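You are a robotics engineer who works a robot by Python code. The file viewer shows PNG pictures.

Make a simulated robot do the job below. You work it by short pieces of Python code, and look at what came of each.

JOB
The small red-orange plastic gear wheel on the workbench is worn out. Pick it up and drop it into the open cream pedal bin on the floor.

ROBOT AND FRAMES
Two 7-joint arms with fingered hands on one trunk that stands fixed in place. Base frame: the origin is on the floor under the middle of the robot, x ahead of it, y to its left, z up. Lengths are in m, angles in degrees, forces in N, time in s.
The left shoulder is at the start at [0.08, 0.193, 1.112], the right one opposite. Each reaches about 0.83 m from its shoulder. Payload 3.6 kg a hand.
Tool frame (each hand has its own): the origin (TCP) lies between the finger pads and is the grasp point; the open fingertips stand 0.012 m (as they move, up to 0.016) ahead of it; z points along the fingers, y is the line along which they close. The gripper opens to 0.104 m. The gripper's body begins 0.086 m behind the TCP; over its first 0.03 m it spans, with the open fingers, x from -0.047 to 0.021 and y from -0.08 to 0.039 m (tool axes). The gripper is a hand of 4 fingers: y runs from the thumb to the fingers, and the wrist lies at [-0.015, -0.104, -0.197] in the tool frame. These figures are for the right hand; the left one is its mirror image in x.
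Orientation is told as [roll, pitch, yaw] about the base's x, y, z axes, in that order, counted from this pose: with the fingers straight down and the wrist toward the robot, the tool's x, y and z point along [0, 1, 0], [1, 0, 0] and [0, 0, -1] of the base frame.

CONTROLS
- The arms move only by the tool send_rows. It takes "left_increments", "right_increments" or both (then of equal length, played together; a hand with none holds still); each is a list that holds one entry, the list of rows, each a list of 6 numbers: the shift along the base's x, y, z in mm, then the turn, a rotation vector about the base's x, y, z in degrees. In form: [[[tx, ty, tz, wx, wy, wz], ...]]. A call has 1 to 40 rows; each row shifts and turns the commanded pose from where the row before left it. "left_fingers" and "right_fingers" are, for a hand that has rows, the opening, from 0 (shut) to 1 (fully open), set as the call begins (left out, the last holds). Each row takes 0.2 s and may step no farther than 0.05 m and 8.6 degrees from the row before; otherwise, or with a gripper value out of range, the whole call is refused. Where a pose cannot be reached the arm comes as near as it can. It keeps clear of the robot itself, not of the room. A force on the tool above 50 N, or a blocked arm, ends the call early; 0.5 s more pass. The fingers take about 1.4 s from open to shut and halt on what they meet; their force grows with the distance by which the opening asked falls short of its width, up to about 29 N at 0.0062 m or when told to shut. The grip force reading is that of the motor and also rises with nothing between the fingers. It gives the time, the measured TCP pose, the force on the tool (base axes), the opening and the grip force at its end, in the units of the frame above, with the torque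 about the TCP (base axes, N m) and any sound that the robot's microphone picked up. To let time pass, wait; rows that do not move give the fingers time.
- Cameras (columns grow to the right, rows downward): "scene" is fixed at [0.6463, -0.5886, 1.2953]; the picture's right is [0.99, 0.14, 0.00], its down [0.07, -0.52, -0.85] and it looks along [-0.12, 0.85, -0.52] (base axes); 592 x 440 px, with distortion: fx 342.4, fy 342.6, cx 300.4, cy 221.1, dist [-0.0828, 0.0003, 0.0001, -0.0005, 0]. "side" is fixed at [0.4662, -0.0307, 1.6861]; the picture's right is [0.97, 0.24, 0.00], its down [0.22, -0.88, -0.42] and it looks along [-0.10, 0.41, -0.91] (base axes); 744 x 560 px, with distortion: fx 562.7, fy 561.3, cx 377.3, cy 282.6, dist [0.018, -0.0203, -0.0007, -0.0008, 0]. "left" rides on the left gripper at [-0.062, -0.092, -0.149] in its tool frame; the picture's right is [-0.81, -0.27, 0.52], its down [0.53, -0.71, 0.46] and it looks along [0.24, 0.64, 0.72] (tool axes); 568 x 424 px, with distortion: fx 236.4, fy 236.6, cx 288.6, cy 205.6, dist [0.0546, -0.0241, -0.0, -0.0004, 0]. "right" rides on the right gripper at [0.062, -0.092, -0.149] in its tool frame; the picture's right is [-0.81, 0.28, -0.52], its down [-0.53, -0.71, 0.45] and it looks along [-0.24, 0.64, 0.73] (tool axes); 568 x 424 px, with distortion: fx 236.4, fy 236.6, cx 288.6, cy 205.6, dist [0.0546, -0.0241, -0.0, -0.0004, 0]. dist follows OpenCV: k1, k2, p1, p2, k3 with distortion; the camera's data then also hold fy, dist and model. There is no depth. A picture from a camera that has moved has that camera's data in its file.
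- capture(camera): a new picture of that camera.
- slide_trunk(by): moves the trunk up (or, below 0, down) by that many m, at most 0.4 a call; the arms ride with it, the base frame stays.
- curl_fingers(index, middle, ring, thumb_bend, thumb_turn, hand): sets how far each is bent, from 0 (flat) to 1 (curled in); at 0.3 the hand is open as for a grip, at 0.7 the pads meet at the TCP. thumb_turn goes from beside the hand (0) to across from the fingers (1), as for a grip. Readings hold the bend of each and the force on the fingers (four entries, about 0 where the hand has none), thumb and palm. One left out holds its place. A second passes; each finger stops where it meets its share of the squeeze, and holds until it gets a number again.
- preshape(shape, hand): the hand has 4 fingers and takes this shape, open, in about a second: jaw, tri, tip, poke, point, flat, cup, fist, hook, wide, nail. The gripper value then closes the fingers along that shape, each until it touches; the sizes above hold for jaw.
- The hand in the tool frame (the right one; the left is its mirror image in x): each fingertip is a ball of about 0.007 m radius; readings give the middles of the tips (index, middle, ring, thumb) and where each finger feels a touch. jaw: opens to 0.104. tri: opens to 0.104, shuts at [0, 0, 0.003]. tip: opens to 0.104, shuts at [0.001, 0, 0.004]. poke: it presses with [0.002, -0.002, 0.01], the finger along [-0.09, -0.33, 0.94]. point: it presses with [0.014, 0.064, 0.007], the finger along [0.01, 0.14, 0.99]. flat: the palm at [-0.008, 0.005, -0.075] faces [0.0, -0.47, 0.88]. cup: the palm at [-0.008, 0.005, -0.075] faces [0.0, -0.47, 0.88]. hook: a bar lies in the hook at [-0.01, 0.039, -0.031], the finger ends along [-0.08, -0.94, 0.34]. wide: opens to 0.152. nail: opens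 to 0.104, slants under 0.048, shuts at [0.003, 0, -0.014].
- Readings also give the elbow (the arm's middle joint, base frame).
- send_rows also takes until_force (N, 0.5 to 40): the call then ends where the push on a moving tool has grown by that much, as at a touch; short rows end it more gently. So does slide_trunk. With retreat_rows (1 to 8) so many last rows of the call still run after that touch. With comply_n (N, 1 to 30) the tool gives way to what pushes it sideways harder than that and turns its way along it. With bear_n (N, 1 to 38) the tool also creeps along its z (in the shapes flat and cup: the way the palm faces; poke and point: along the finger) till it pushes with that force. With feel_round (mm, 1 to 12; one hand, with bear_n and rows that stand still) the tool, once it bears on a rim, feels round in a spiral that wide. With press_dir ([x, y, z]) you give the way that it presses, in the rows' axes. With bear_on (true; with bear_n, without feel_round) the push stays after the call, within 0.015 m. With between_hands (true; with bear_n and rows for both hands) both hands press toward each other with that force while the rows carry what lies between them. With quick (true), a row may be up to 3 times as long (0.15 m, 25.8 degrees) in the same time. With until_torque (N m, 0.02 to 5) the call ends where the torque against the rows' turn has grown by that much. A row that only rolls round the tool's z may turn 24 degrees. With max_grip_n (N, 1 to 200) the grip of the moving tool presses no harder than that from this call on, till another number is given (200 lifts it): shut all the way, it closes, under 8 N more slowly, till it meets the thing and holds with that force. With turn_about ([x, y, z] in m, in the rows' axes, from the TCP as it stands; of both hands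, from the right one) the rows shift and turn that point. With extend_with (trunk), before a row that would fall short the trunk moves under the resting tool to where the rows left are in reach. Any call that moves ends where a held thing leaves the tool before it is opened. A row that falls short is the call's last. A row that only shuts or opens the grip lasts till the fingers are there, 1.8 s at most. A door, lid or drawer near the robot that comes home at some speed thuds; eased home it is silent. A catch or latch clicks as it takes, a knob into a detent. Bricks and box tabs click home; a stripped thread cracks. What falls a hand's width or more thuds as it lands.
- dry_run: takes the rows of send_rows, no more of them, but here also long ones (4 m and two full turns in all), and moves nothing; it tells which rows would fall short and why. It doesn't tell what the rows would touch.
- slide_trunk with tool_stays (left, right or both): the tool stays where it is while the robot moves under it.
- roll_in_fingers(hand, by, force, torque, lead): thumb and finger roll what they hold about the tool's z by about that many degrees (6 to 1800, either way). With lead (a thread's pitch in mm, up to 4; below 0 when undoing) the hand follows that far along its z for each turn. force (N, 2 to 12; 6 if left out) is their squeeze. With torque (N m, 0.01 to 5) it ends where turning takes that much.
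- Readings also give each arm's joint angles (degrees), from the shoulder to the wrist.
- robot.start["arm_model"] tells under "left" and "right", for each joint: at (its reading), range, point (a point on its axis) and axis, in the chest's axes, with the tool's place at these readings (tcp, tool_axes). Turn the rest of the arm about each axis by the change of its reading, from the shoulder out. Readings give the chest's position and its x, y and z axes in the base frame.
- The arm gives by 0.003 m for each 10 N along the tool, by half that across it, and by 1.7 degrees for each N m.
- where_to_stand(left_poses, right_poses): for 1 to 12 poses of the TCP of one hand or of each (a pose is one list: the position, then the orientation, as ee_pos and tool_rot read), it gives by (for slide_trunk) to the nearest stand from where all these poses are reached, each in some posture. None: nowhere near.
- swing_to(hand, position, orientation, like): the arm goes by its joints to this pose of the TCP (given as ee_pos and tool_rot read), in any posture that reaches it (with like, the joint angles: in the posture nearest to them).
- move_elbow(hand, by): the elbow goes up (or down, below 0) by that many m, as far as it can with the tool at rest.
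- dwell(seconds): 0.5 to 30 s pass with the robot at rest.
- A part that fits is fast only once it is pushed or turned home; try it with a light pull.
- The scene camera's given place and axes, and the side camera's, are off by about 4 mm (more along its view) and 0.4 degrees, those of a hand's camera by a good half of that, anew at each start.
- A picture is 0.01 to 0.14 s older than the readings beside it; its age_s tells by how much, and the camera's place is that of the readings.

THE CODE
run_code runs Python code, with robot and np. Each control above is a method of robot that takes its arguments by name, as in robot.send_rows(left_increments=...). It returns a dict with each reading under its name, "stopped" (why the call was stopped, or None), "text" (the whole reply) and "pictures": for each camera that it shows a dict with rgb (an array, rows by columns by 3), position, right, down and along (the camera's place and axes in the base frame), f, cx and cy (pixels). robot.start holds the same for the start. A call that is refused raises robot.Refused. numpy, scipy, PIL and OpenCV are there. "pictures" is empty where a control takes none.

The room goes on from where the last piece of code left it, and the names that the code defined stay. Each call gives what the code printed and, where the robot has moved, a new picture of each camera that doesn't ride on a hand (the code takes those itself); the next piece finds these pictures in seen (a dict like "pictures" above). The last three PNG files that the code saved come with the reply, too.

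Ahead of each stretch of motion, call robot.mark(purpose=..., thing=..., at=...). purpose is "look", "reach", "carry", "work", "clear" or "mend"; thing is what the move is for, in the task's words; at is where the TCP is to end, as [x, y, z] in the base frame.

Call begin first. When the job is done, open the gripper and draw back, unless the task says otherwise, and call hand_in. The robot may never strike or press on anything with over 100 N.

Request:
begin()

```text
The code runs in /workdir/runs/start0.
t: 0.0
left_ee_pos: [0.3037, 0.4246, 1.1734]
left_tool_rot: [0.0, 0.0, -0.1]
left_wrist_force: [0.0, -0.2, 0.8]
left_wrist_torque: [0.01, 0.04, 0.0]
left_finger_gap: 0.1038
left_grip_force: 0.1
left_shape: jaw
left_bend: [0.3, 0.3, 0.3, 0.3, 0.97]
left_finger forces: [0.1, 0.1, 0.1, 0.0, 0.0, 0.0]
left_fingertips: [[-0.0063, 0.0569, 0.003], [0.011, 0.0589, 0.0042], [0.0283, 0.0597, 0.0], [0.0004, -0.0596, 0.0022]]
left_joint angles: [-8.9, 85.0, 105.0, 113.7, 100.6, -115.2, 20.8]
left_elbow: [0.0741, 0.5065, 1.1174]
right_ee_pos: [0.4522, 0.0779, 1.1518]
right_tool_rot: [-0.1, -0.2, 0.0]
right_wrist_force: [0.1, -0.3, -0.1]
right_wrist_torque: [0.0, 0.0, 0.02]
right_finger_gap: 0.1034
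right_grip_force: 0.0
right_shape: jaw
right_bend: [0.3, 0.3, 0.3, 0.3, 0.97]
right_finger forces: [0.0, 0.0, 0.0, 0.1, 0.0, 0.1]
right_fingertips: [[0.0059, 0.0579, 0.0028], [-0.0105, 0.0593, 0.0037], [-0.0286, 0.0587, 0.0002], [0.0003, -0.0593, 0.0022]]
right_joint angles: [148.4, 8.9, -73.1, 97.9, -98.6, 106.3, -93.8]
right_elbow: [0.3578, -0.2129, 1.2565]
trunk travel left (down, up): [-0.344, 0.192]
chest position: [0.0617, -0.0005, 1.1222]
chest axes: [[0.8486, 0.0003, -0.5291], [-0.0004, 1.0, 0.0], [0.5291, 0.0002, 0.8486]]
at 0 s; pictures: scene, side
```

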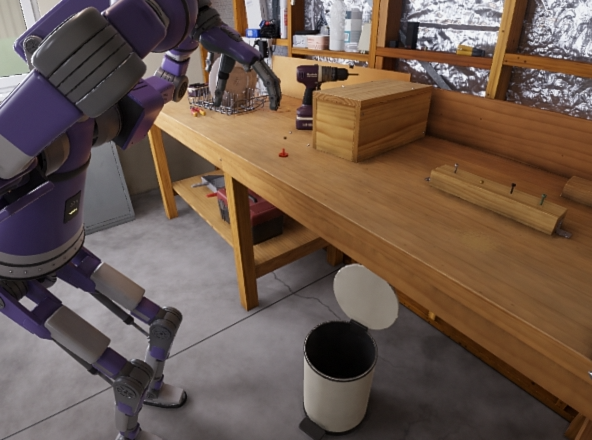

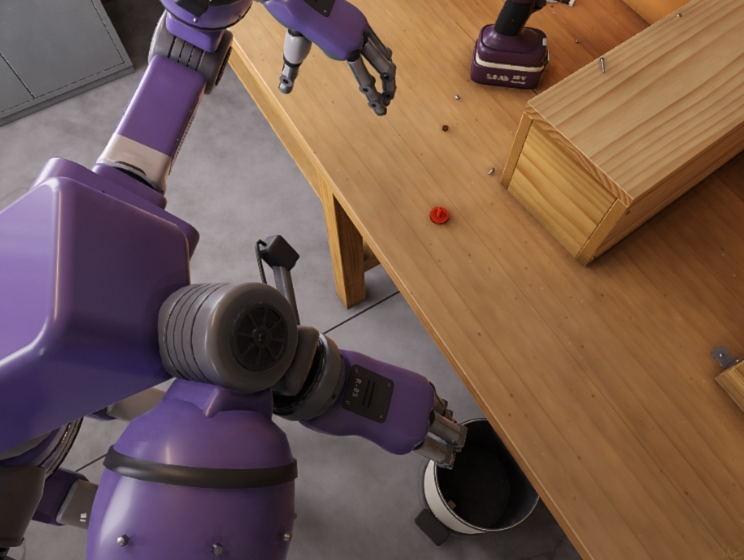

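```python
import cv2
from PIL import Image
S=robot.start
print(S.keys())
for k,p in S['pictures'].items():
    print(k,{a:b for a,b in p.items() if a!='rgb'})
print(S['arm_model'])
def crop(p,x0,y0,x1,y1,s,name):
    im=Image.fromarray(p['rgb']).crop((x0,y0,x1,y1)).resize(((x1-x0)*s,(y1-y0)*s),Image.BICUBIC); im.save(name)
crop(S['pictures']['scene'],254,128,314,178,14,'a.png')
crop(S['pictures']['side'],409,190,469,240,14,'b.png')
crop(S['pictures']['scene'],270,250,430,440,5,'c.png')
```

```text
dict_keys(['stopped', 'text', 't', 'left_ee_pos', 'left_tool_rot', 'left_wrist_force', 'left_wrist_torque', 'left_finger_gap', 'left_grip_force', 'left_shape', 'left_bend', 'left_finger forces', 'left_fingertips', 'left_joint angles', 'left_elbow', 'right_ee_pos', 'right_tool_rot', 'right_wrist_force', 'right_wrist_torque', 'right_finger_gap', 'right_grip_force', 'right_shape', 'right_bend', 'right_finger forces', 'right_fingertips', 'right_joint angles', 'right_elbow', 'trunk travel left (down, up)', 'chest position', 'chest axes', 'pictures', 'arm_model'])
scene {'position': array([ 0.6463, -0.5886,  1.2953]), 'right': array([0.9905, 0.1378, 0.    ]), 'down': array([ 0.0718, -0.5161, -0.8535]), 'along': array([-0.1176,  0.8454, -0.521 ]), 'f': 342.4, 'cx': 300.4, 'cy': 221.1, 'fy': 342.6, 'dist': array([-0.0828,  0.0003,  0.0001, -0.0005,  0.    ]), 'model': 'radial', 'age_s': 0.036}
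right {'position': array([0.3583, 0.139 , 1.3027]), 'right': array([ 0.2752, -0.8101,  0.5179]), 'down': array([-0.7127, -0.5333, -0.4556]), 'along': array([ 0.6451, -0.2437, -0.7241]), 'f': 236.4, 'cx': 288.6, 'cy': 205.6, 'fy': 236.6, 'dist': array([ 0.0546, -0.0241, -0.    , -0.0004,  0.    ]), 'model': 'radial', 'age_s': 0.018}
left {'position': array([0.2118, 0.3643, 1.3228]), 'right': array([-0.2728, -0.8111, -0.5173]), 'down': array([-0.7139,  0.5312, -0.4563]), 'along': array([ 0.6448,  0.2448, -0.724 ]), 'f': 236.4, 'cx': 288.6, 'cy': 205.6, 'fy': 236.6, 'dist': array([ 0.0546, -0.0241, -0.    , -0.0004,  0.    ]), 'model': 'radial', 'age_s': 0.027}
side {'position': array([ 0.4662, -0.0307,  1.6861]), 'right': array([0.9707, 0.2402, 0.    ]), 'down': array([ 0.218 , -0.881 , -0.4199]), 'along': array([-0.1009,  0.4076, -0.9076]), 'f': 562.7, 'cx': 377.3, 'cy': 282.6, 'fy': 561.3, 'dist': array([ 0.018 , -0.0203, -0.0007, -0.0008,  0.    ]), 'model': 'radial', 'age_s': 0.05}
{'left': {'at': [-8.87, 84.96, 105.01, 113.67, 100.57, -115.17, 20.83], 'range': [[-66.0, 170.0], [-23.0, 147.0], [-147.0, 147.0], [2.0, 144.0], [-164.0, 164.0], [-115.0, 115.0], [-172.0, 172.0]], 'point': [[0.02, 0.1246, 0.0], [0.02, 0.1926, 0.0], [0.0187, 0.2858, -0.0081], [0.0126, 0.5059, 0.0018], [0.0024, 0.5038, 0.0979], [-0.0158, 0.4407, 0.2824], [0.0355, 0.4407, 0.2626]], 'axis': [[0.0, -1.0, 0.0], [0.988, 0.0, -0.1542], [0.0135, -0.9961, 0.0868], [0.9941, 0.0228, 0.106], [0.0931, 0.3223, -0.9421], [-0.1277, -0.9345, -0.3323], [-0.9333, -0.0002, 0.3592]], 'slides': [False, False, False, False, False, False, False], 'tcp': [0.1772, 0.4257, 0.1703], 'tool_axes': [[0.0, 1.0, 0.0005], [0.8485, -0.0002, 0.5292], [0.5292, 0.0004, -0.8485]]}, 'right': {'at': [148.45, 8.91, -73.09, 97.87, -98.61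, 106.33, -93.85], 'range': [[-66.0, 170.0], [-23.0, 147.0], [-147.0, 147.0], [2.0, 144.0], [-164.0, 164.0], [-115.0, 115.0], [-172.0, 172.0]], 'point': [[0.02, -0.1246, 0.0], [0.02, -0.1926, 0.0], [0.0684, -0.2071, 0.0788], [0.1763, -0.2134, 0.2708], [0.1685, -0.1258, 0.311], [0.1216, 0.0617, 0.3425], [0.1729, 0.0617, 0.3227]], 'axis': [[0.0, -1.0, 0.0], [0.8522, 0.0, -0.5232], [0.5169, -0.1549, 0.8419], [-0.8389, -0.2873, 0.4622], [-0.2395, 0.9575, 0.1605], [-0.3576, 0.0667, -0.9315], [0.9336, 0.0, -0.3584]], 'slides': [False, False, False, False, False, False, False], 'tcp': [0.3147, 0.0767, 0.2305], 'tool_axes': [[-0.0002, 1.0, -0.0004], [0.8481, 0.0003, 0.5299], [0.5299, -0.0002, -0.8481]]}}
at 0 s; pictures: a.png, b.png, c.png
```

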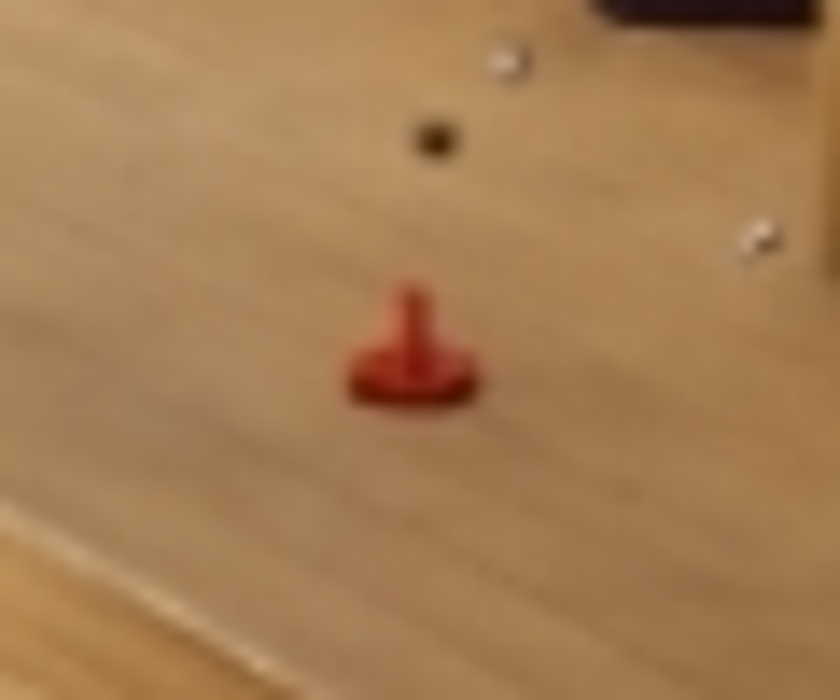

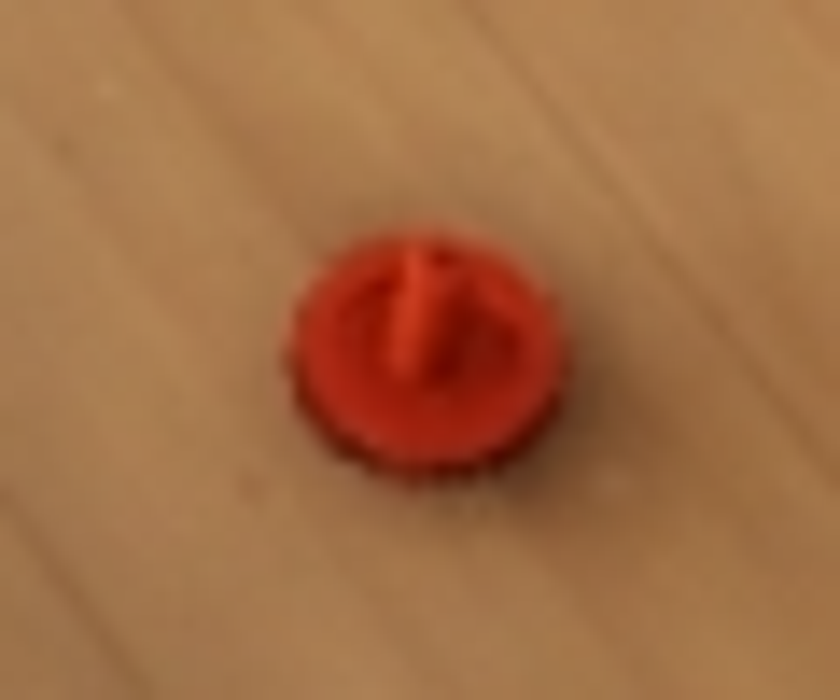

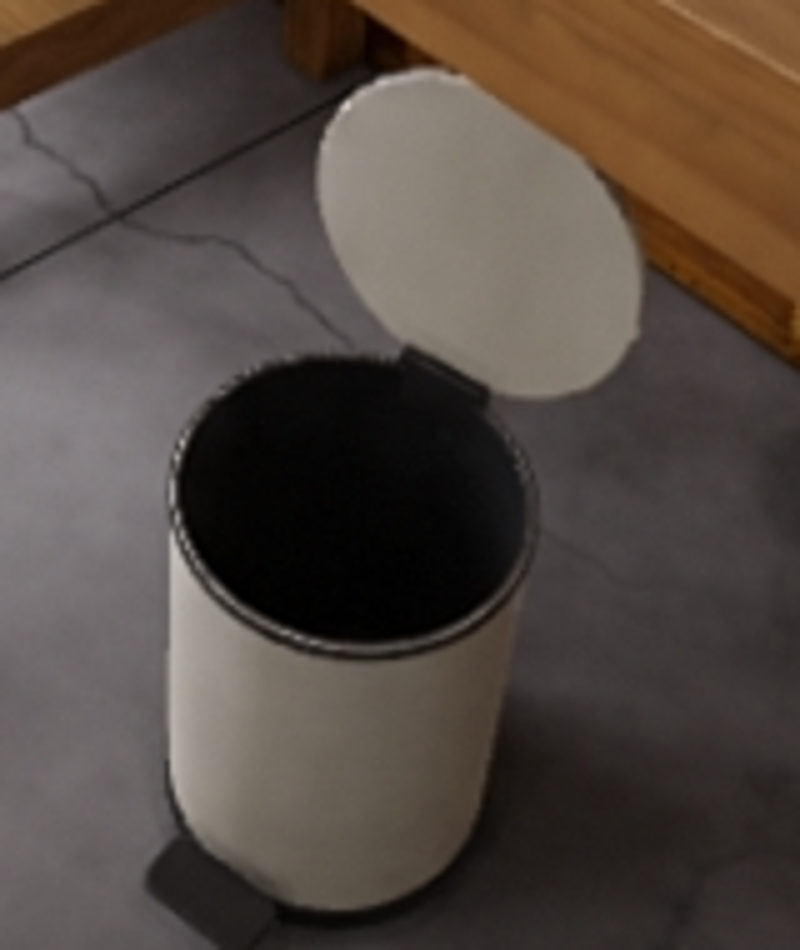

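```python
P=S['pictures']
def K(p): return np.array([[p['f'],0,p['cx']],[0,p['fy'],p['cy']],[0,0,1]])
def ray(p,u,v):
    xy=cv2.undistortPointsIter(np.array([[[u,v]]],float),K(p),np.array(p['dist'],float),None,None,(3,100,1e-9))[0,0]
    d=xy[0]*np.array(p['right'])+xy[1]*np.array(p['down'])+np.array(p['along']); return np.array(p['position']),d/np.linalg.norm(d)
def proj(p,X):
    X=np.atleast_2d(X)-p['position']; R=np.array([p['right'],p['down'],p['along']])
    return cv2.projectPoints(X@R.T,np.zeros(3),np.zeros(3),K(p),np.array(p['dist'],float))[0][:,0]
def tri(rs):
    A=np.zeros((3,3));b=np.zeros(3)
    for o,d in rs:
        M=np.eye(3)-np.outer(d,d);A+=M;b+=M@o
    X=np.linalg.solve(A,b); return X,[round(float(np.linalg.norm(np.cross(X-o,d))),4) for o,d in rs]
def onz(p,u,v,z):
    o,d=ray(p,u,v); return o+d*(z-o[2])/d[2]
def c2(x,y,x0,y0,s): return (x0+x/s-0.5,y0+y/s-0.5)
g1=c2(414,372,254,128,14);g2=c2(430,348,409,190,14)
print('gear',tri([ray(P['scene'],*g1),ray(P['side'],*g2)]))
print('top',tri([ray(P['scene'],*c2(413,290,254,128,14)),ray(P['side'],*c2(433,255,409,190,14))]))
print('nut',tri([ray(P['scene'],*c2(436,140,254,128,14)),ray(P['side'],445,128)]))
print('screw',tri([ray(P['scene'],*c2(510,63,254,128,14)),ray(P['side'],457,97)]))
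print('screw',tri([ray(P['scene'],*c2(760,238,254,128,14)),ray(P['side'],491,171)]))
print('boxcorner',tri([ray(P['scene'],355,161),ray(P['side'],585,265)]))
Image.fromarray(P['right']['rgb']).resize((1136,848),Image.BICUBIC).save('a.png')
Image.fromarray(P['left']['rgb']).resize((1136,848),Image.BICUBIC).save('b.png')
crop(P['side'],400,400,560,560,6,'c.png')
```

```text
gear (array([0.44479522, 0.46541297, 0.89941727]), [0.0026, 0.0026])
top (array([0.44409635, 0.46543398, 0.91929913]), [0.0016, 0.0016])
nut (array([0.41898   , 0.64275266, 0.89862868]), [0.0035, 0.0035])
screw (array([0.42638974, 0.7189495 , 0.89727827]), [0.0035, 0.0035])
screw (array([0.51349924, 0.57036476, 0.90001358]), [0.0021, 0.0021])
boxcorner (array([0.68038782, 0.42553543, 0.90473893]), [0.0042, 0.0042])
at 0 s; pictures: a.png, b.png, c.png
```

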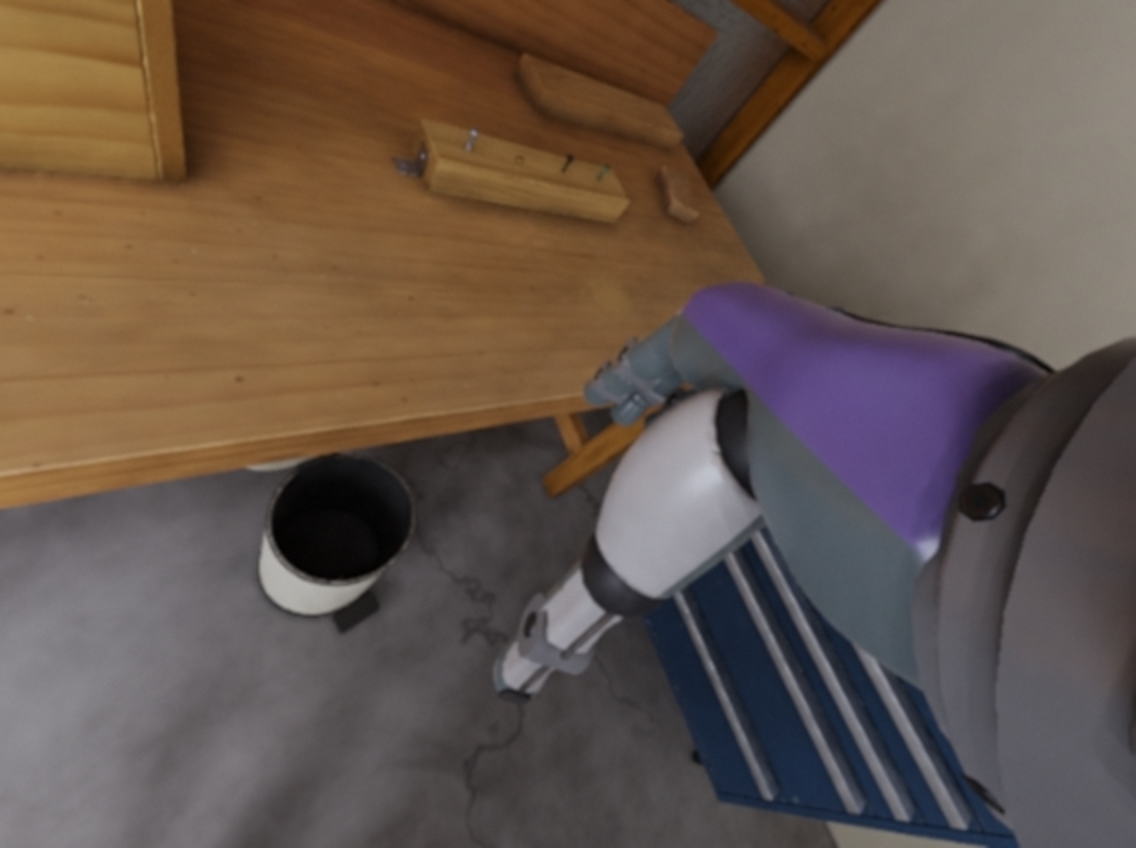

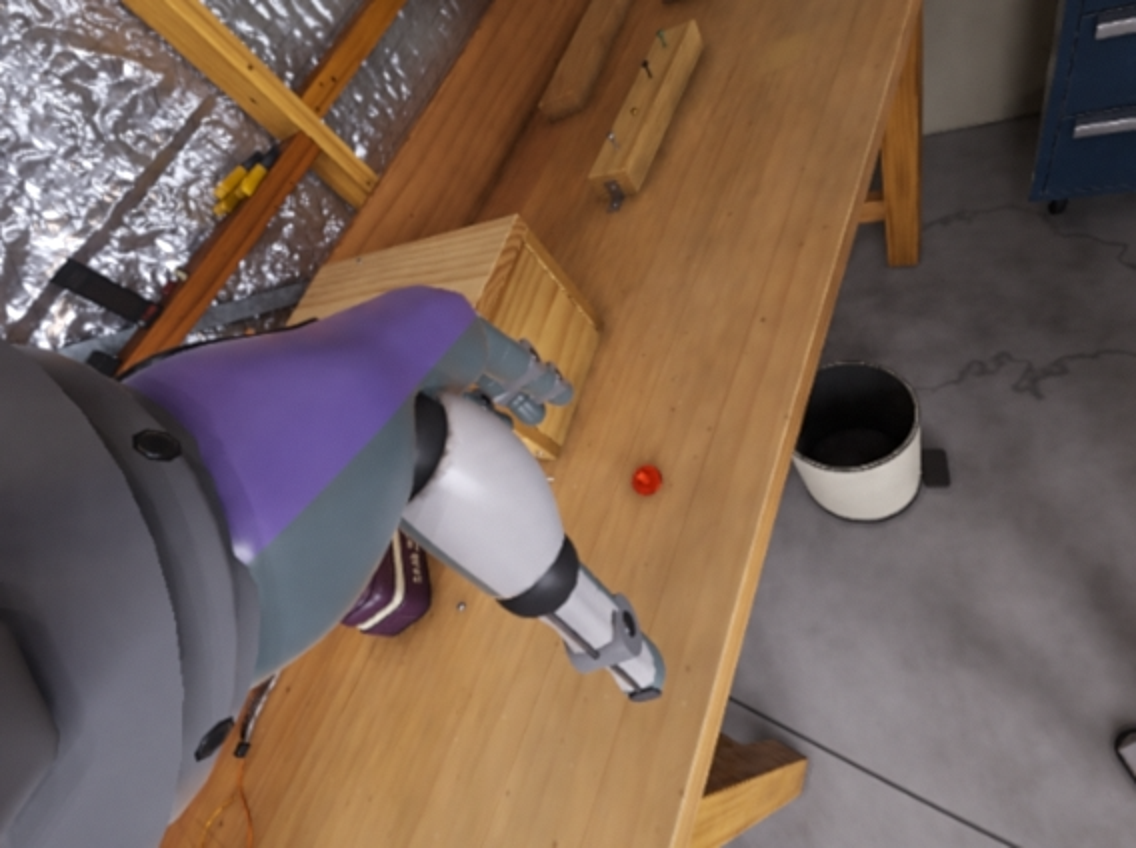

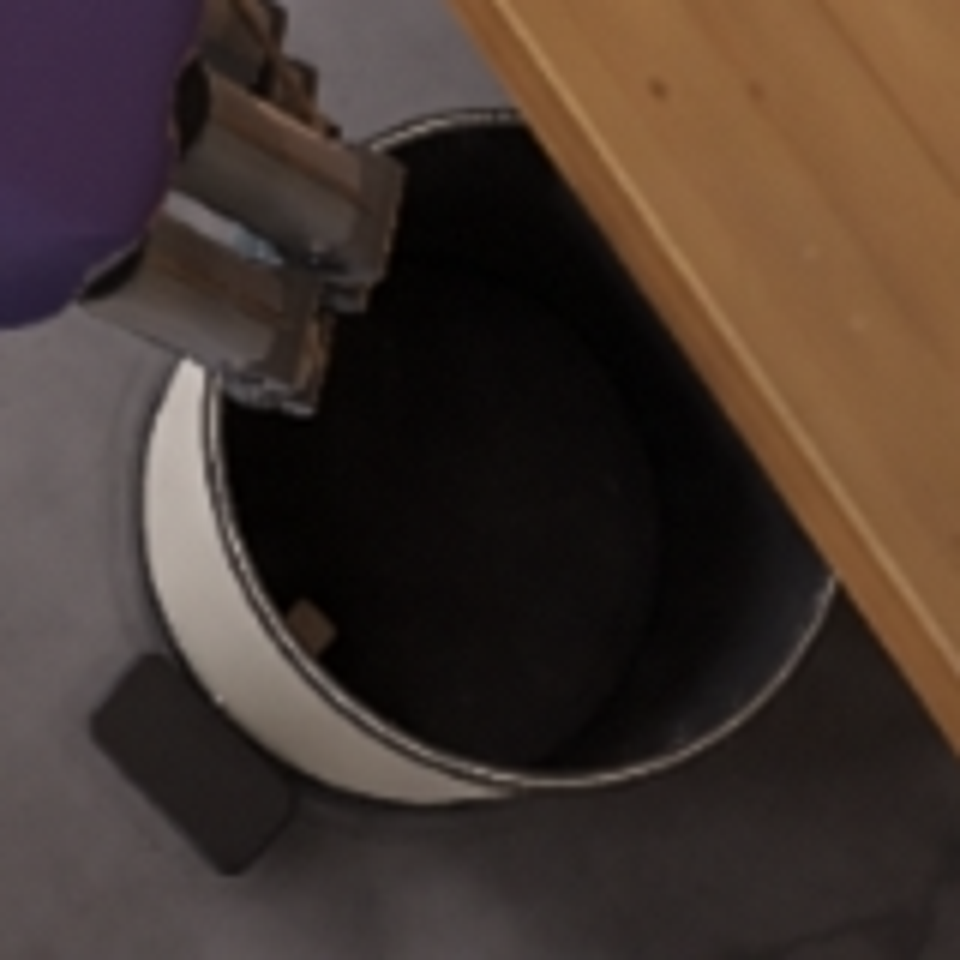

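```python
from scipy.optimize import least_squares
rim={'scene':[c2(x,y,270,250,5) for x,y in [(172,495),(195,420),(250,375),(330,355),(510,440),(535,510),(515,580),(450,632),(360,650),(270,628),(200,570)]],
'side':[c2(x,y,400,400,6) for x,y in [(480,116),(400,133),(212,420),(230,540),(290,650),(400,742),(540,782),(680,756),(790,660),(830,590)]],
'right':[c2(x,y,0,0,2) for x,y in [(268,520),(285,480),(350,455),(400,478),(414,515),(395,556),(335,582),(285,562)]],
'left':[c2(x,y,0,0,2) for x,y in [(850,363),(900,380),(920,415),(900,452),(850,470),(805,460)]]}
def res(q):
    r=[]
    for k,pts in rim.items():
        for u,v in pts:
            X=onz(P[k],u,v,q[2]); r.append(np.hypot(X[0]-q[0],X[1]-q[1])-q[3])
    return r
f=least_squares(res,[0.6,0.1,0.3,0.1]);print(f.x,np.round(f.fun,3))
binq=f.x
gl=c2(647,480,0,0,2)
m=P['left']['rgb'].astype(int); 
print(tri([ray(P['scene'],*g1),ray(P['side'],*g2),ray(P['left'],*gl)]))
print(tri([ray(P['side'],*g2),ray(P['left'],*gl)]),tri([ray(P['scene'],*g1),ray(P['left'],*gl)]))
zb=0.895
for k,pts in {'side':[c2(500,0,400,400,6),c2(955,680,400,400,6),(327,165),(235,35)],'scene':[c2(0,510,254,128,14),c2(290,690,254,128,14),(590,372)],'right':[(0,236),(200,208)],'left':[(346,400),(458,10)]}.items():
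    print(k,[np.round(onz(P[k],u,v,zb),3) for u,v in pts])
# gear size
print(onz(P['side'],*c2(290,350,409,190,14),0.9),onz(P['side'],*c2(570,350,409,190,14),0.9))
print('box', onz(P['side'],502,184,zb),onz(P['side'],585,265,zb), tri([ray(P['scene'],313,94),ray(P['side'],527,104)]),tri([ray(P['scene'],360,101),ray(P['side'],629,205)]))
print('drill',onz(P['side'],472,80,zb),onz(P['side'],540,90,zb))
crop(P['left'],303,220,343,260,20,'a.png')
```

```text
[0.67704835 0.16845201 0.34755921 0.11948367] [ 0.004  0.002 -0.001 -0.003 -0.003 -0.001  0.     0.001  0.003  0.004
  0.004  0.003  0.004  0.003  0.003  0.001 -0.    -0.002 -0.003 -0.004
 -0.003 -0.     0.002  0.003  0.002  0.002 -0.003 -0.003 -0.002  0.006
 -0.002 -0.003 -0.006 -0.006 -0.001]
(array([0.44796947, 0.46052945, 0.90551789]), [0.0063, 0.0016, 0.0059])
(array([0.44844904, 0.45881457, 0.91397698]), [0.0017, 0.0017]) (array([0.44840435, 0.45951834, 0.90508875]), [0.006, 0.006])
side [array([0.567, 0.183, 0.895]), array([0.687, 0.06 , 0.895]), array([0.241, 0.52 , 0.895]), array([-0.016,  0.772,  0.895])]
scene [array([0.365, 0.378, 0.895]), array([0.449, 0.291, 0.895]), array([ 1.006, -0.279,  0.895])]
right [array([0.426, 0.329, 0.895]), array([0.595, 0.162, 0.895])]
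left [array([0.215, 0.533, 0.895]), array([ 0.824, -0.08 ,  0.895])]
[0.43151589 0.46167296 0.9       ] [0.46316112 0.4694875  0.9       ]
box [0.53809066 0.55299156 0.895     ] [0.6874354  0.43242062 0.895     ] (array([0.53161698, 0.55959304, 1.07585201]), [0.0037, 0.0037]) (array([0.67773607, 0.41676808, 1.08787818]), [0.0013, 0.0013])
drill [0.44916142 0.76935342 0.895     ] [0.57448834 0.77515039 0.895     ]
at 0 s; pictures: a.png
```

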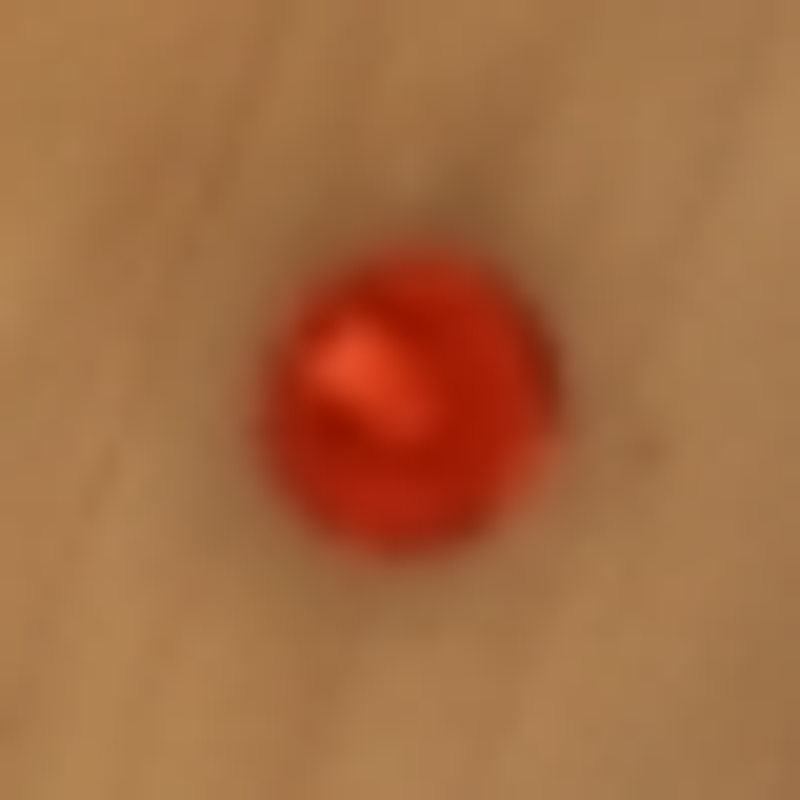

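```python
crop(P['scene'],140,100,592,440,3,'a.png')
def onplane(p,u,v,c):
    o,d=ray(p,u,v); t=(c-o[0]-o[1])/(d[0]+d[1]); return o+t*d
for c in (0.75,0.78):
    print(c,[np.round(onplane(P['scene'],u,v,c),3) for u,v in [c2(350,0,270,250,5),c2(630,195,270,250,5),c2(800,315,270,250,5),c2(670,0,270,250,5)]])
print('leg',onz(P['scene'],248,310,0),onz(P['side'],347,307,0))
print('hinge',onz(P['scene'],*c2(445,375,270,250,5),0.355))
print('lid top',onplane(P['scene'],*c2(520,100,270,250,5),1.04))
print('pedal',onz(P['side'],432,527,0.02))
print('bin base',onz(P['scene'],*c2(330,925,270,250,5),0),onz(P['side'],*c2(142,500,400,400,6),0))
for z in (0.45,0.5,0.55):
  for pit in (0,-20,-35):
    r=robot.where_to_stand(left_poses=[[0.655,0.15,z,0,pit,0]]); print(z,pit,r['text'])
r=robot.dry_run(left_increments=[[[144,37,-200,0,0,0],[0,0,-60,0,0,0]]]);print(r)
```

```text
0.75 [array([0.648, 0.102, 0.796]), array([ 0.773, -0.023,  0.795]), array([ 0.834, -0.084,  0.794]), array([ 0.773, -0.023,  0.898])]
0.78 [array([0.648, 0.132, 0.774]), array([0.778, 0.002, 0.774]), array([ 0.842, -0.062,  0.773]), array([0.779, 0.001, 0.881])]
leg [0.2085086  0.61117827 0.        ] [0.20453242 0.61830042 0.        ]
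hinge [0.735565   0.26794831 0.355     ]
lid top [0.7603513  0.2796487  0.59970037]
pedal [0.6009819  0.04263774 0.02      ]
bin base [0.68767147 0.04792178 0.        ] [0.55534135 0.14992891 0.        ]
0.45 0 by: -0.3
0.45 -20 by: -0.2
0.45 -35 by: -0.3
0.5 0 by: -0.2
0.5 -20 by: -0.2
0.5 -35 by: -0.2
0.55 0 by: -0.2
0.55 -20 by: -0.2
0.55 -35 by: -0.2
{'stopped': None, 'text': 'every row is in reach\nleft fingertips at the last pose, as now bent (base frame): [[0.505, 0.457, 0.911], [0.506, 0.474, 0.91], [0.507, 0.491, 0.914], [0.388, 0.463, 0.912]]', 'every row is in reach': '', 'left fingertips at the last pose, as now bent (base frame)': [[0.505, 0.457, 0.911], [0.506, 0.474, 0.91], [0.507, 0.491, 0.914], [0.388, 0.463, 0.912]], 'pictures': {}}
at 0 s; pictures: scene, side, a.png
```

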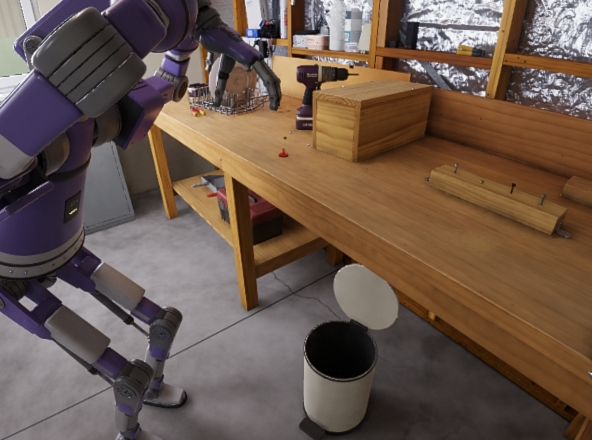

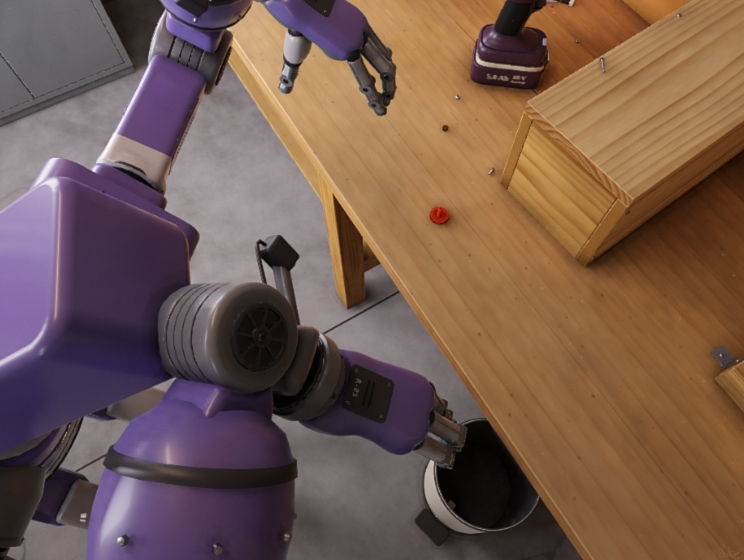

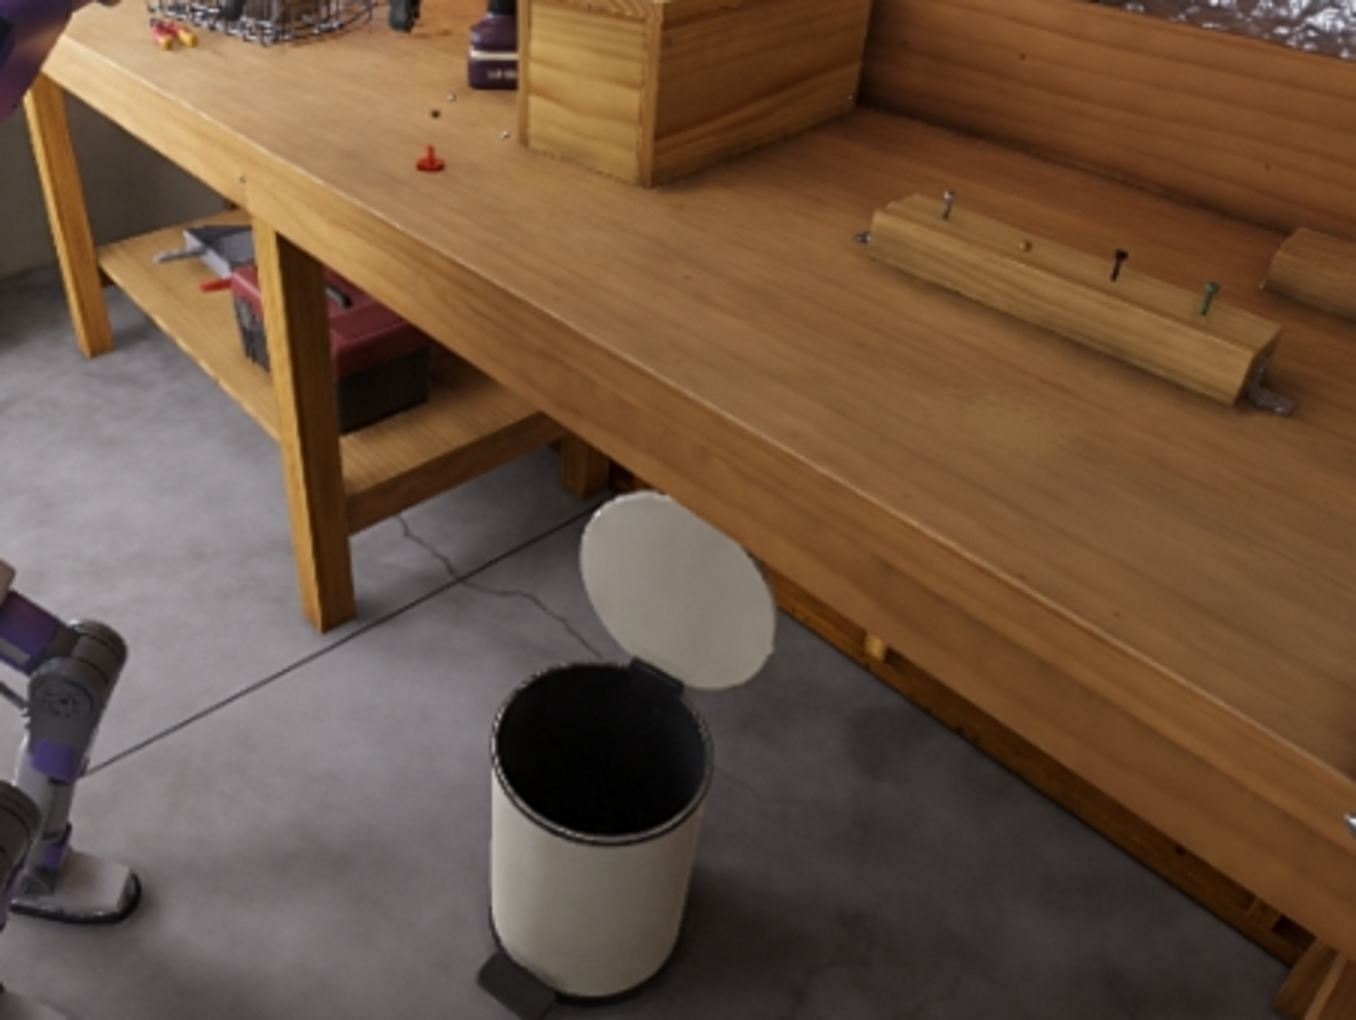

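```python
from scipy.spatial.transform import Rotation as Rot, Slerp
from scipy.interpolate import CubicSpline
R0=np.array([[0,1,0],[1,0,0],[0,0,-1]],float).T
def Rof(rpy): return Rot.from_euler('xyz',rpy,degrees=True)
def path(pts,rpys,n,ease=True):
    pts=np.array(pts,float); rp=np.array(rpys,float)
    s=np.r_[0,np.cumsum(np.linalg.norm(np.diff(pts,axis=0),axis=1)+1e-6)]
    cs=CubicSpline(s,pts,bc_type='natural'); cr=CubicSpline(s,rp,bc_type='natural')
    w=np.minimum(1,np.minimum(np.arange(1,n+1),np.arange(n,0,-1))/3.0) if ease else np.ones(n)
    t=np.r_[0,np.cumsum(w)]/w.sum()*s[-1]
    X=cs(t);Q=[Rof(a) for a in cr(t)]
    rows=[list(map(float,np.r_[(X[i+1]-X[i])*1000,np.degrees((Q[i+1]*Q[i].inv()).as_rotvec())])) for i in range(n)]
    return rows,X,Q
def show(r,keys=('stopped','t','left_ee_pos','left_tool_rot','left_wrist_force','left_finger_gap','left_grip_force','left_finger forces','left_fingertips','left_joint angles','left_elbow')):
    for k in keys: print(k,r.get(k))
rows,X,Q=path([S['left_ee_pos'],[0.40,0.45,1.06],[0.447,0.462,0.965]],[S['left_tool_rot'],[0,0,0],[0,0,0]],9)
print(np.round(rows,1)); d=robot.dry_run(left_increments=[rows]); print(d['text'])
assert 'every row is in reach' in d['text']
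robot.mark(purpose='reach',thing='red-orange gear wheel',at=[0.447,0.462,0.905])
r=robot.preshape(shape='nail',hand='left'); show(r)
r=robot.send_rows(left_increments=[rows],left_fingers=0.44); print(r['text'])
L1=robot.capture(camera='left')['pictures']['left']; r1=r
Image.fromarray(L1['rgb']).resize((1136,848),Image.BICUBIC).save('a.png')
```

```text
[[  8.5   2.3  -8.7   0.    0.    0. ]
 [ 17.    4.5 -17.5   0.    0.    0. ]
 [ 24.7   6.5 -26.8   0.    0.    0. ]
 [ 23.2   6.1 -27.8   0.    0.    0. ]
 [ 20.9   5.5 -29.5   0.    0.    0. ]
 [ 18.1   4.7 -31.4   0.    0.    0. ]
 [ 16.    4.1 -33.    0.    0.   -0. ]
 [ 10.    2.5 -22.4   0.    0.   -0. ]
 [  4.9   1.2 -11.3   0.    0.   -0. ]]
every row is in reach
left fingertips at the last pose, as now bent (base frame): [[0.505, 0.457, 0.962], [0.506, 0.474, 0.961], [0.507, 0.491, 0.965], [0.388, 0.463, 0.963]]
stopped None
t 0.9
left_ee_pos [0.3038, 0.4245, 1.1735]
left_tool_rot [0.0, 0.0, -0.1]
left_wrist_force [0.0, -0.5, -0.8]
left_finger_gap 0.0984
left_grip_force 0.1
left_finger forces [0.0, 0.1, 0.0, 0.0, 0.1, 0.1]
left_fingertips [[-0.0008, 0.0577, 0.0019], [0.0089, -0.0021, -0.0429], [0.0249, -0.0074, -0.0505], [0.0004, -0.0596, 0.0022]]
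left_joint angles [-8.9, 85.0, 105.0, 113.7, 100.6, -115.2, 20.9]
left_elbow [0.075, 0.5078, 1.1187]
t: 3.2
left_ee_pos: [0.4497, 0.4643, 0.9634]
left_tool_rot: [0.0, 0.0, -0.1]
left_wrist_force: [0.4, 0.8, 0.1]
left_wrist_torque: [0.01, 0.03, -0.01]
left_finger_gap: 0.0449
left_grip_force: 0.0
left_shape: nail
left_bend: [0.61, 0.93, 0.95, 0.39, 1.0]
left_finger forces: [0.1, 0.0, 0.0, 0.0, 0.1, 0.1]
left_fingertips: [[-0.0009, 0.0291, -0.0134], [0.0096, -0.0043, -0.0474], [0.0246, -0.0069, -0.0552], [-0.0014, -0.0308, -0.0144]]
left_joint angles: [-24.7, 80.6, 70.3, 109.8, 82.3, -68.0, 11.7]
left_elbow: [0.0649, 0.5043, 1.0897]
right_ee_pos: [0.4522, 0.0779, 1.1518]
right_tool_rot: [-0.1, -0.2, 0.0]
right_wrist_force: [-0.5, -0.3, 0.5]
right_wrist_torque: [0.04, -0.01, 0.0]
right_finger_gap: 0.1034
right_grip_force: 0.0
right_shape: jaw
right_bend: [0.3, 0.3, 0.3, 0.3, 0.97]
right_finger forces: [0.1, 0.0, 0.0, 0.0, 0.0, 0.0]
right_fingertips: [[0.0059, 0.0579, 0.0028], [-0.0105, 0.0593, 0.0037], [-0.0286, 0.0587, 0.0002], [0.0003, -0.0593, 0.0022]]
right_joint angles: [148.5, 8.9, -73.1, 97.9, -98.6, 106.3, -93.9]
right_elbow: [0.3578, -0.2129, 1.2565]
left joints allow a turn about the tool's z of: [160.0, -190.0]
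trunk travel left (down, up): [-0.344, 0.192]
chest position: [0.0616, -0.0005, 1.1222]
chest axes: [[0.8486, 0.0, -0.529], [0.0, 1.0, 0.0], [0.529, 0.0, 0.8486]]
at 3 s; pictures: scene, side, a.png
```

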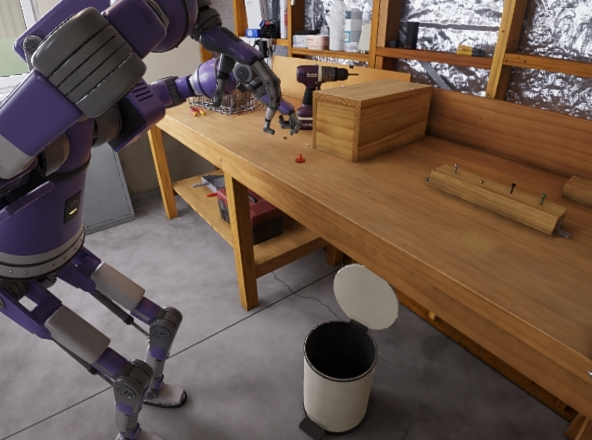

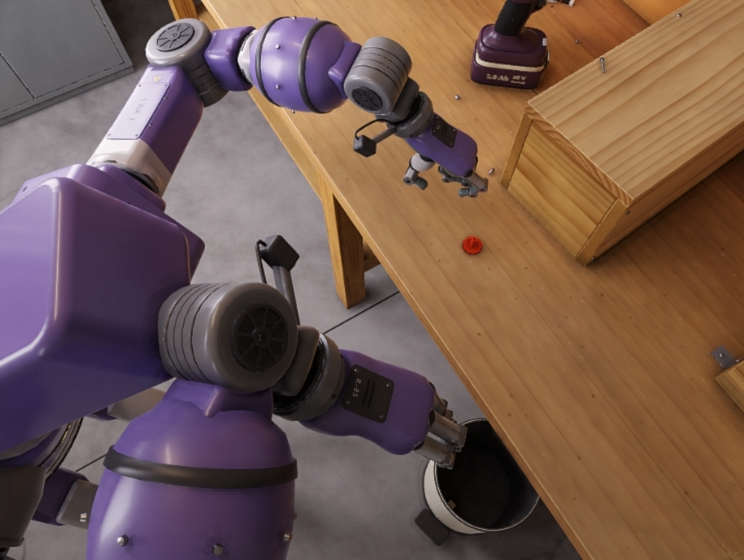

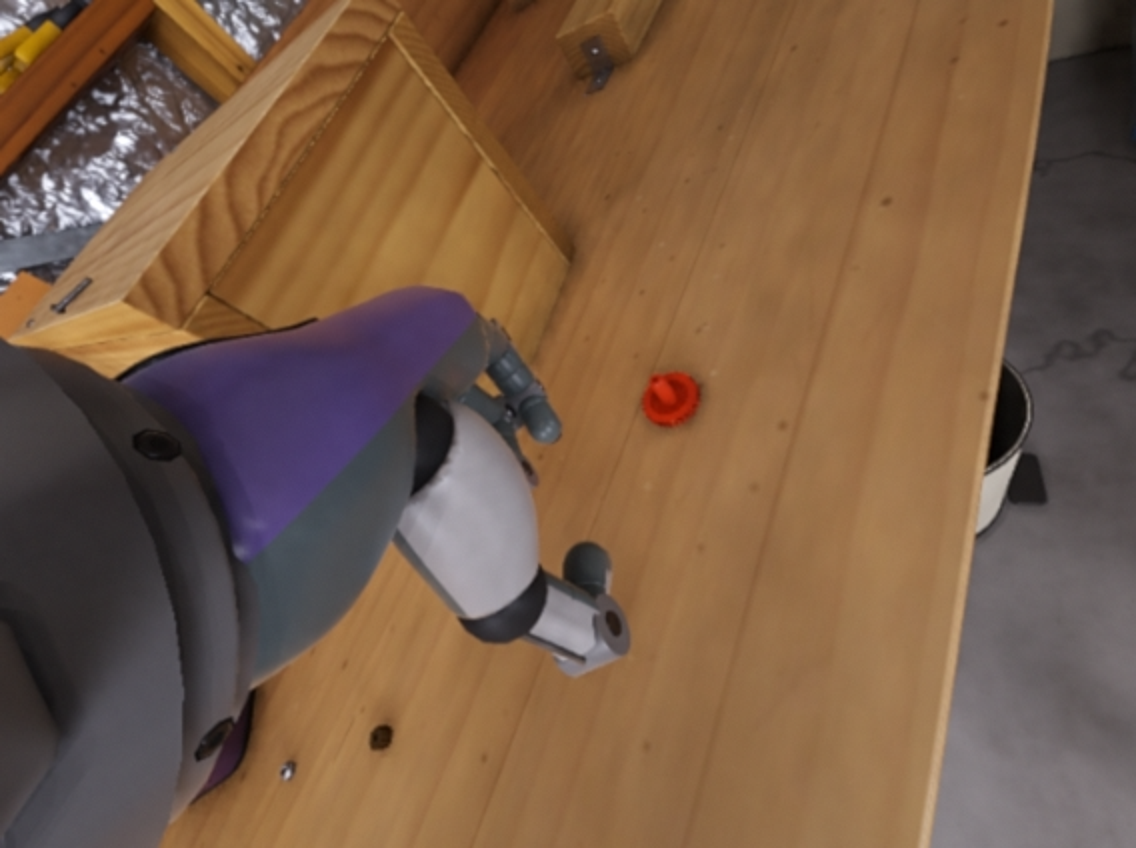

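```python
def red(p,c,w=25):
    im=p['rgb'].astype(float);u,v=int(c[0]),int(c[1])
    sub=im[v-w:v+w,u-w:u+w]; sc=(sub[...,0]-1.0*sub[...,1])/(sub[...,0]+sub[...,1]+20)
    m=sc>0.42; ys,xs=np.nonzero(m); return np.array([xs.mean()+u-w,ys.mean()+v-w]),m.sum()
print(red(seen['side'],(472,245)),red(L1,(335,199)))
A={k:robot.capture(camera=k)['pictures'][k] for k in ('side','scene','left')}
print(red(A['side'],(472,245)),red(A['left'],(335,199)),red(A['scene'],(300,159),12))
crop(A['left'],310,174,360,224,18,'a.png')
crop(A['side'],447,220,497,270,18,'b.png')
crop(A['scene'],255,105,325,175,13,'c.png')
print({a:b for a,b in A['left'].items() if a!='rgb'})
```

```text
(array([471.86715867, 245.11439114]), np.int64(271)) (array([335.09137056, 199.05583756]), np.int64(591))
(array([471.92250923, 245.14391144]), np.int64(271)) (array([335.08967851, 199.06091371]), np.int64(591)) (array([299.96153846, 159.65384615]), np.int64(26))
{'position': array([0.3573, 0.403 , 1.1128]), 'right': array([-0.2755, -0.8098, -0.518 ]), 'down': array([-0.7135,  0.5333, -0.4543]), 'along': array([ 0.6442,  0.2445, -0.7248]), 'f': 236.4, 'cx': 288.6, 'cy': 205.6, 'fy': 236.6, 'dist': array([ 0.0546, -0.0241, -0.    , -0.0004,  0.    ]), 'model': 'radial', 'age_s': 0.044}
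at 3 s; pictures: a.png, b.png, c.png
```

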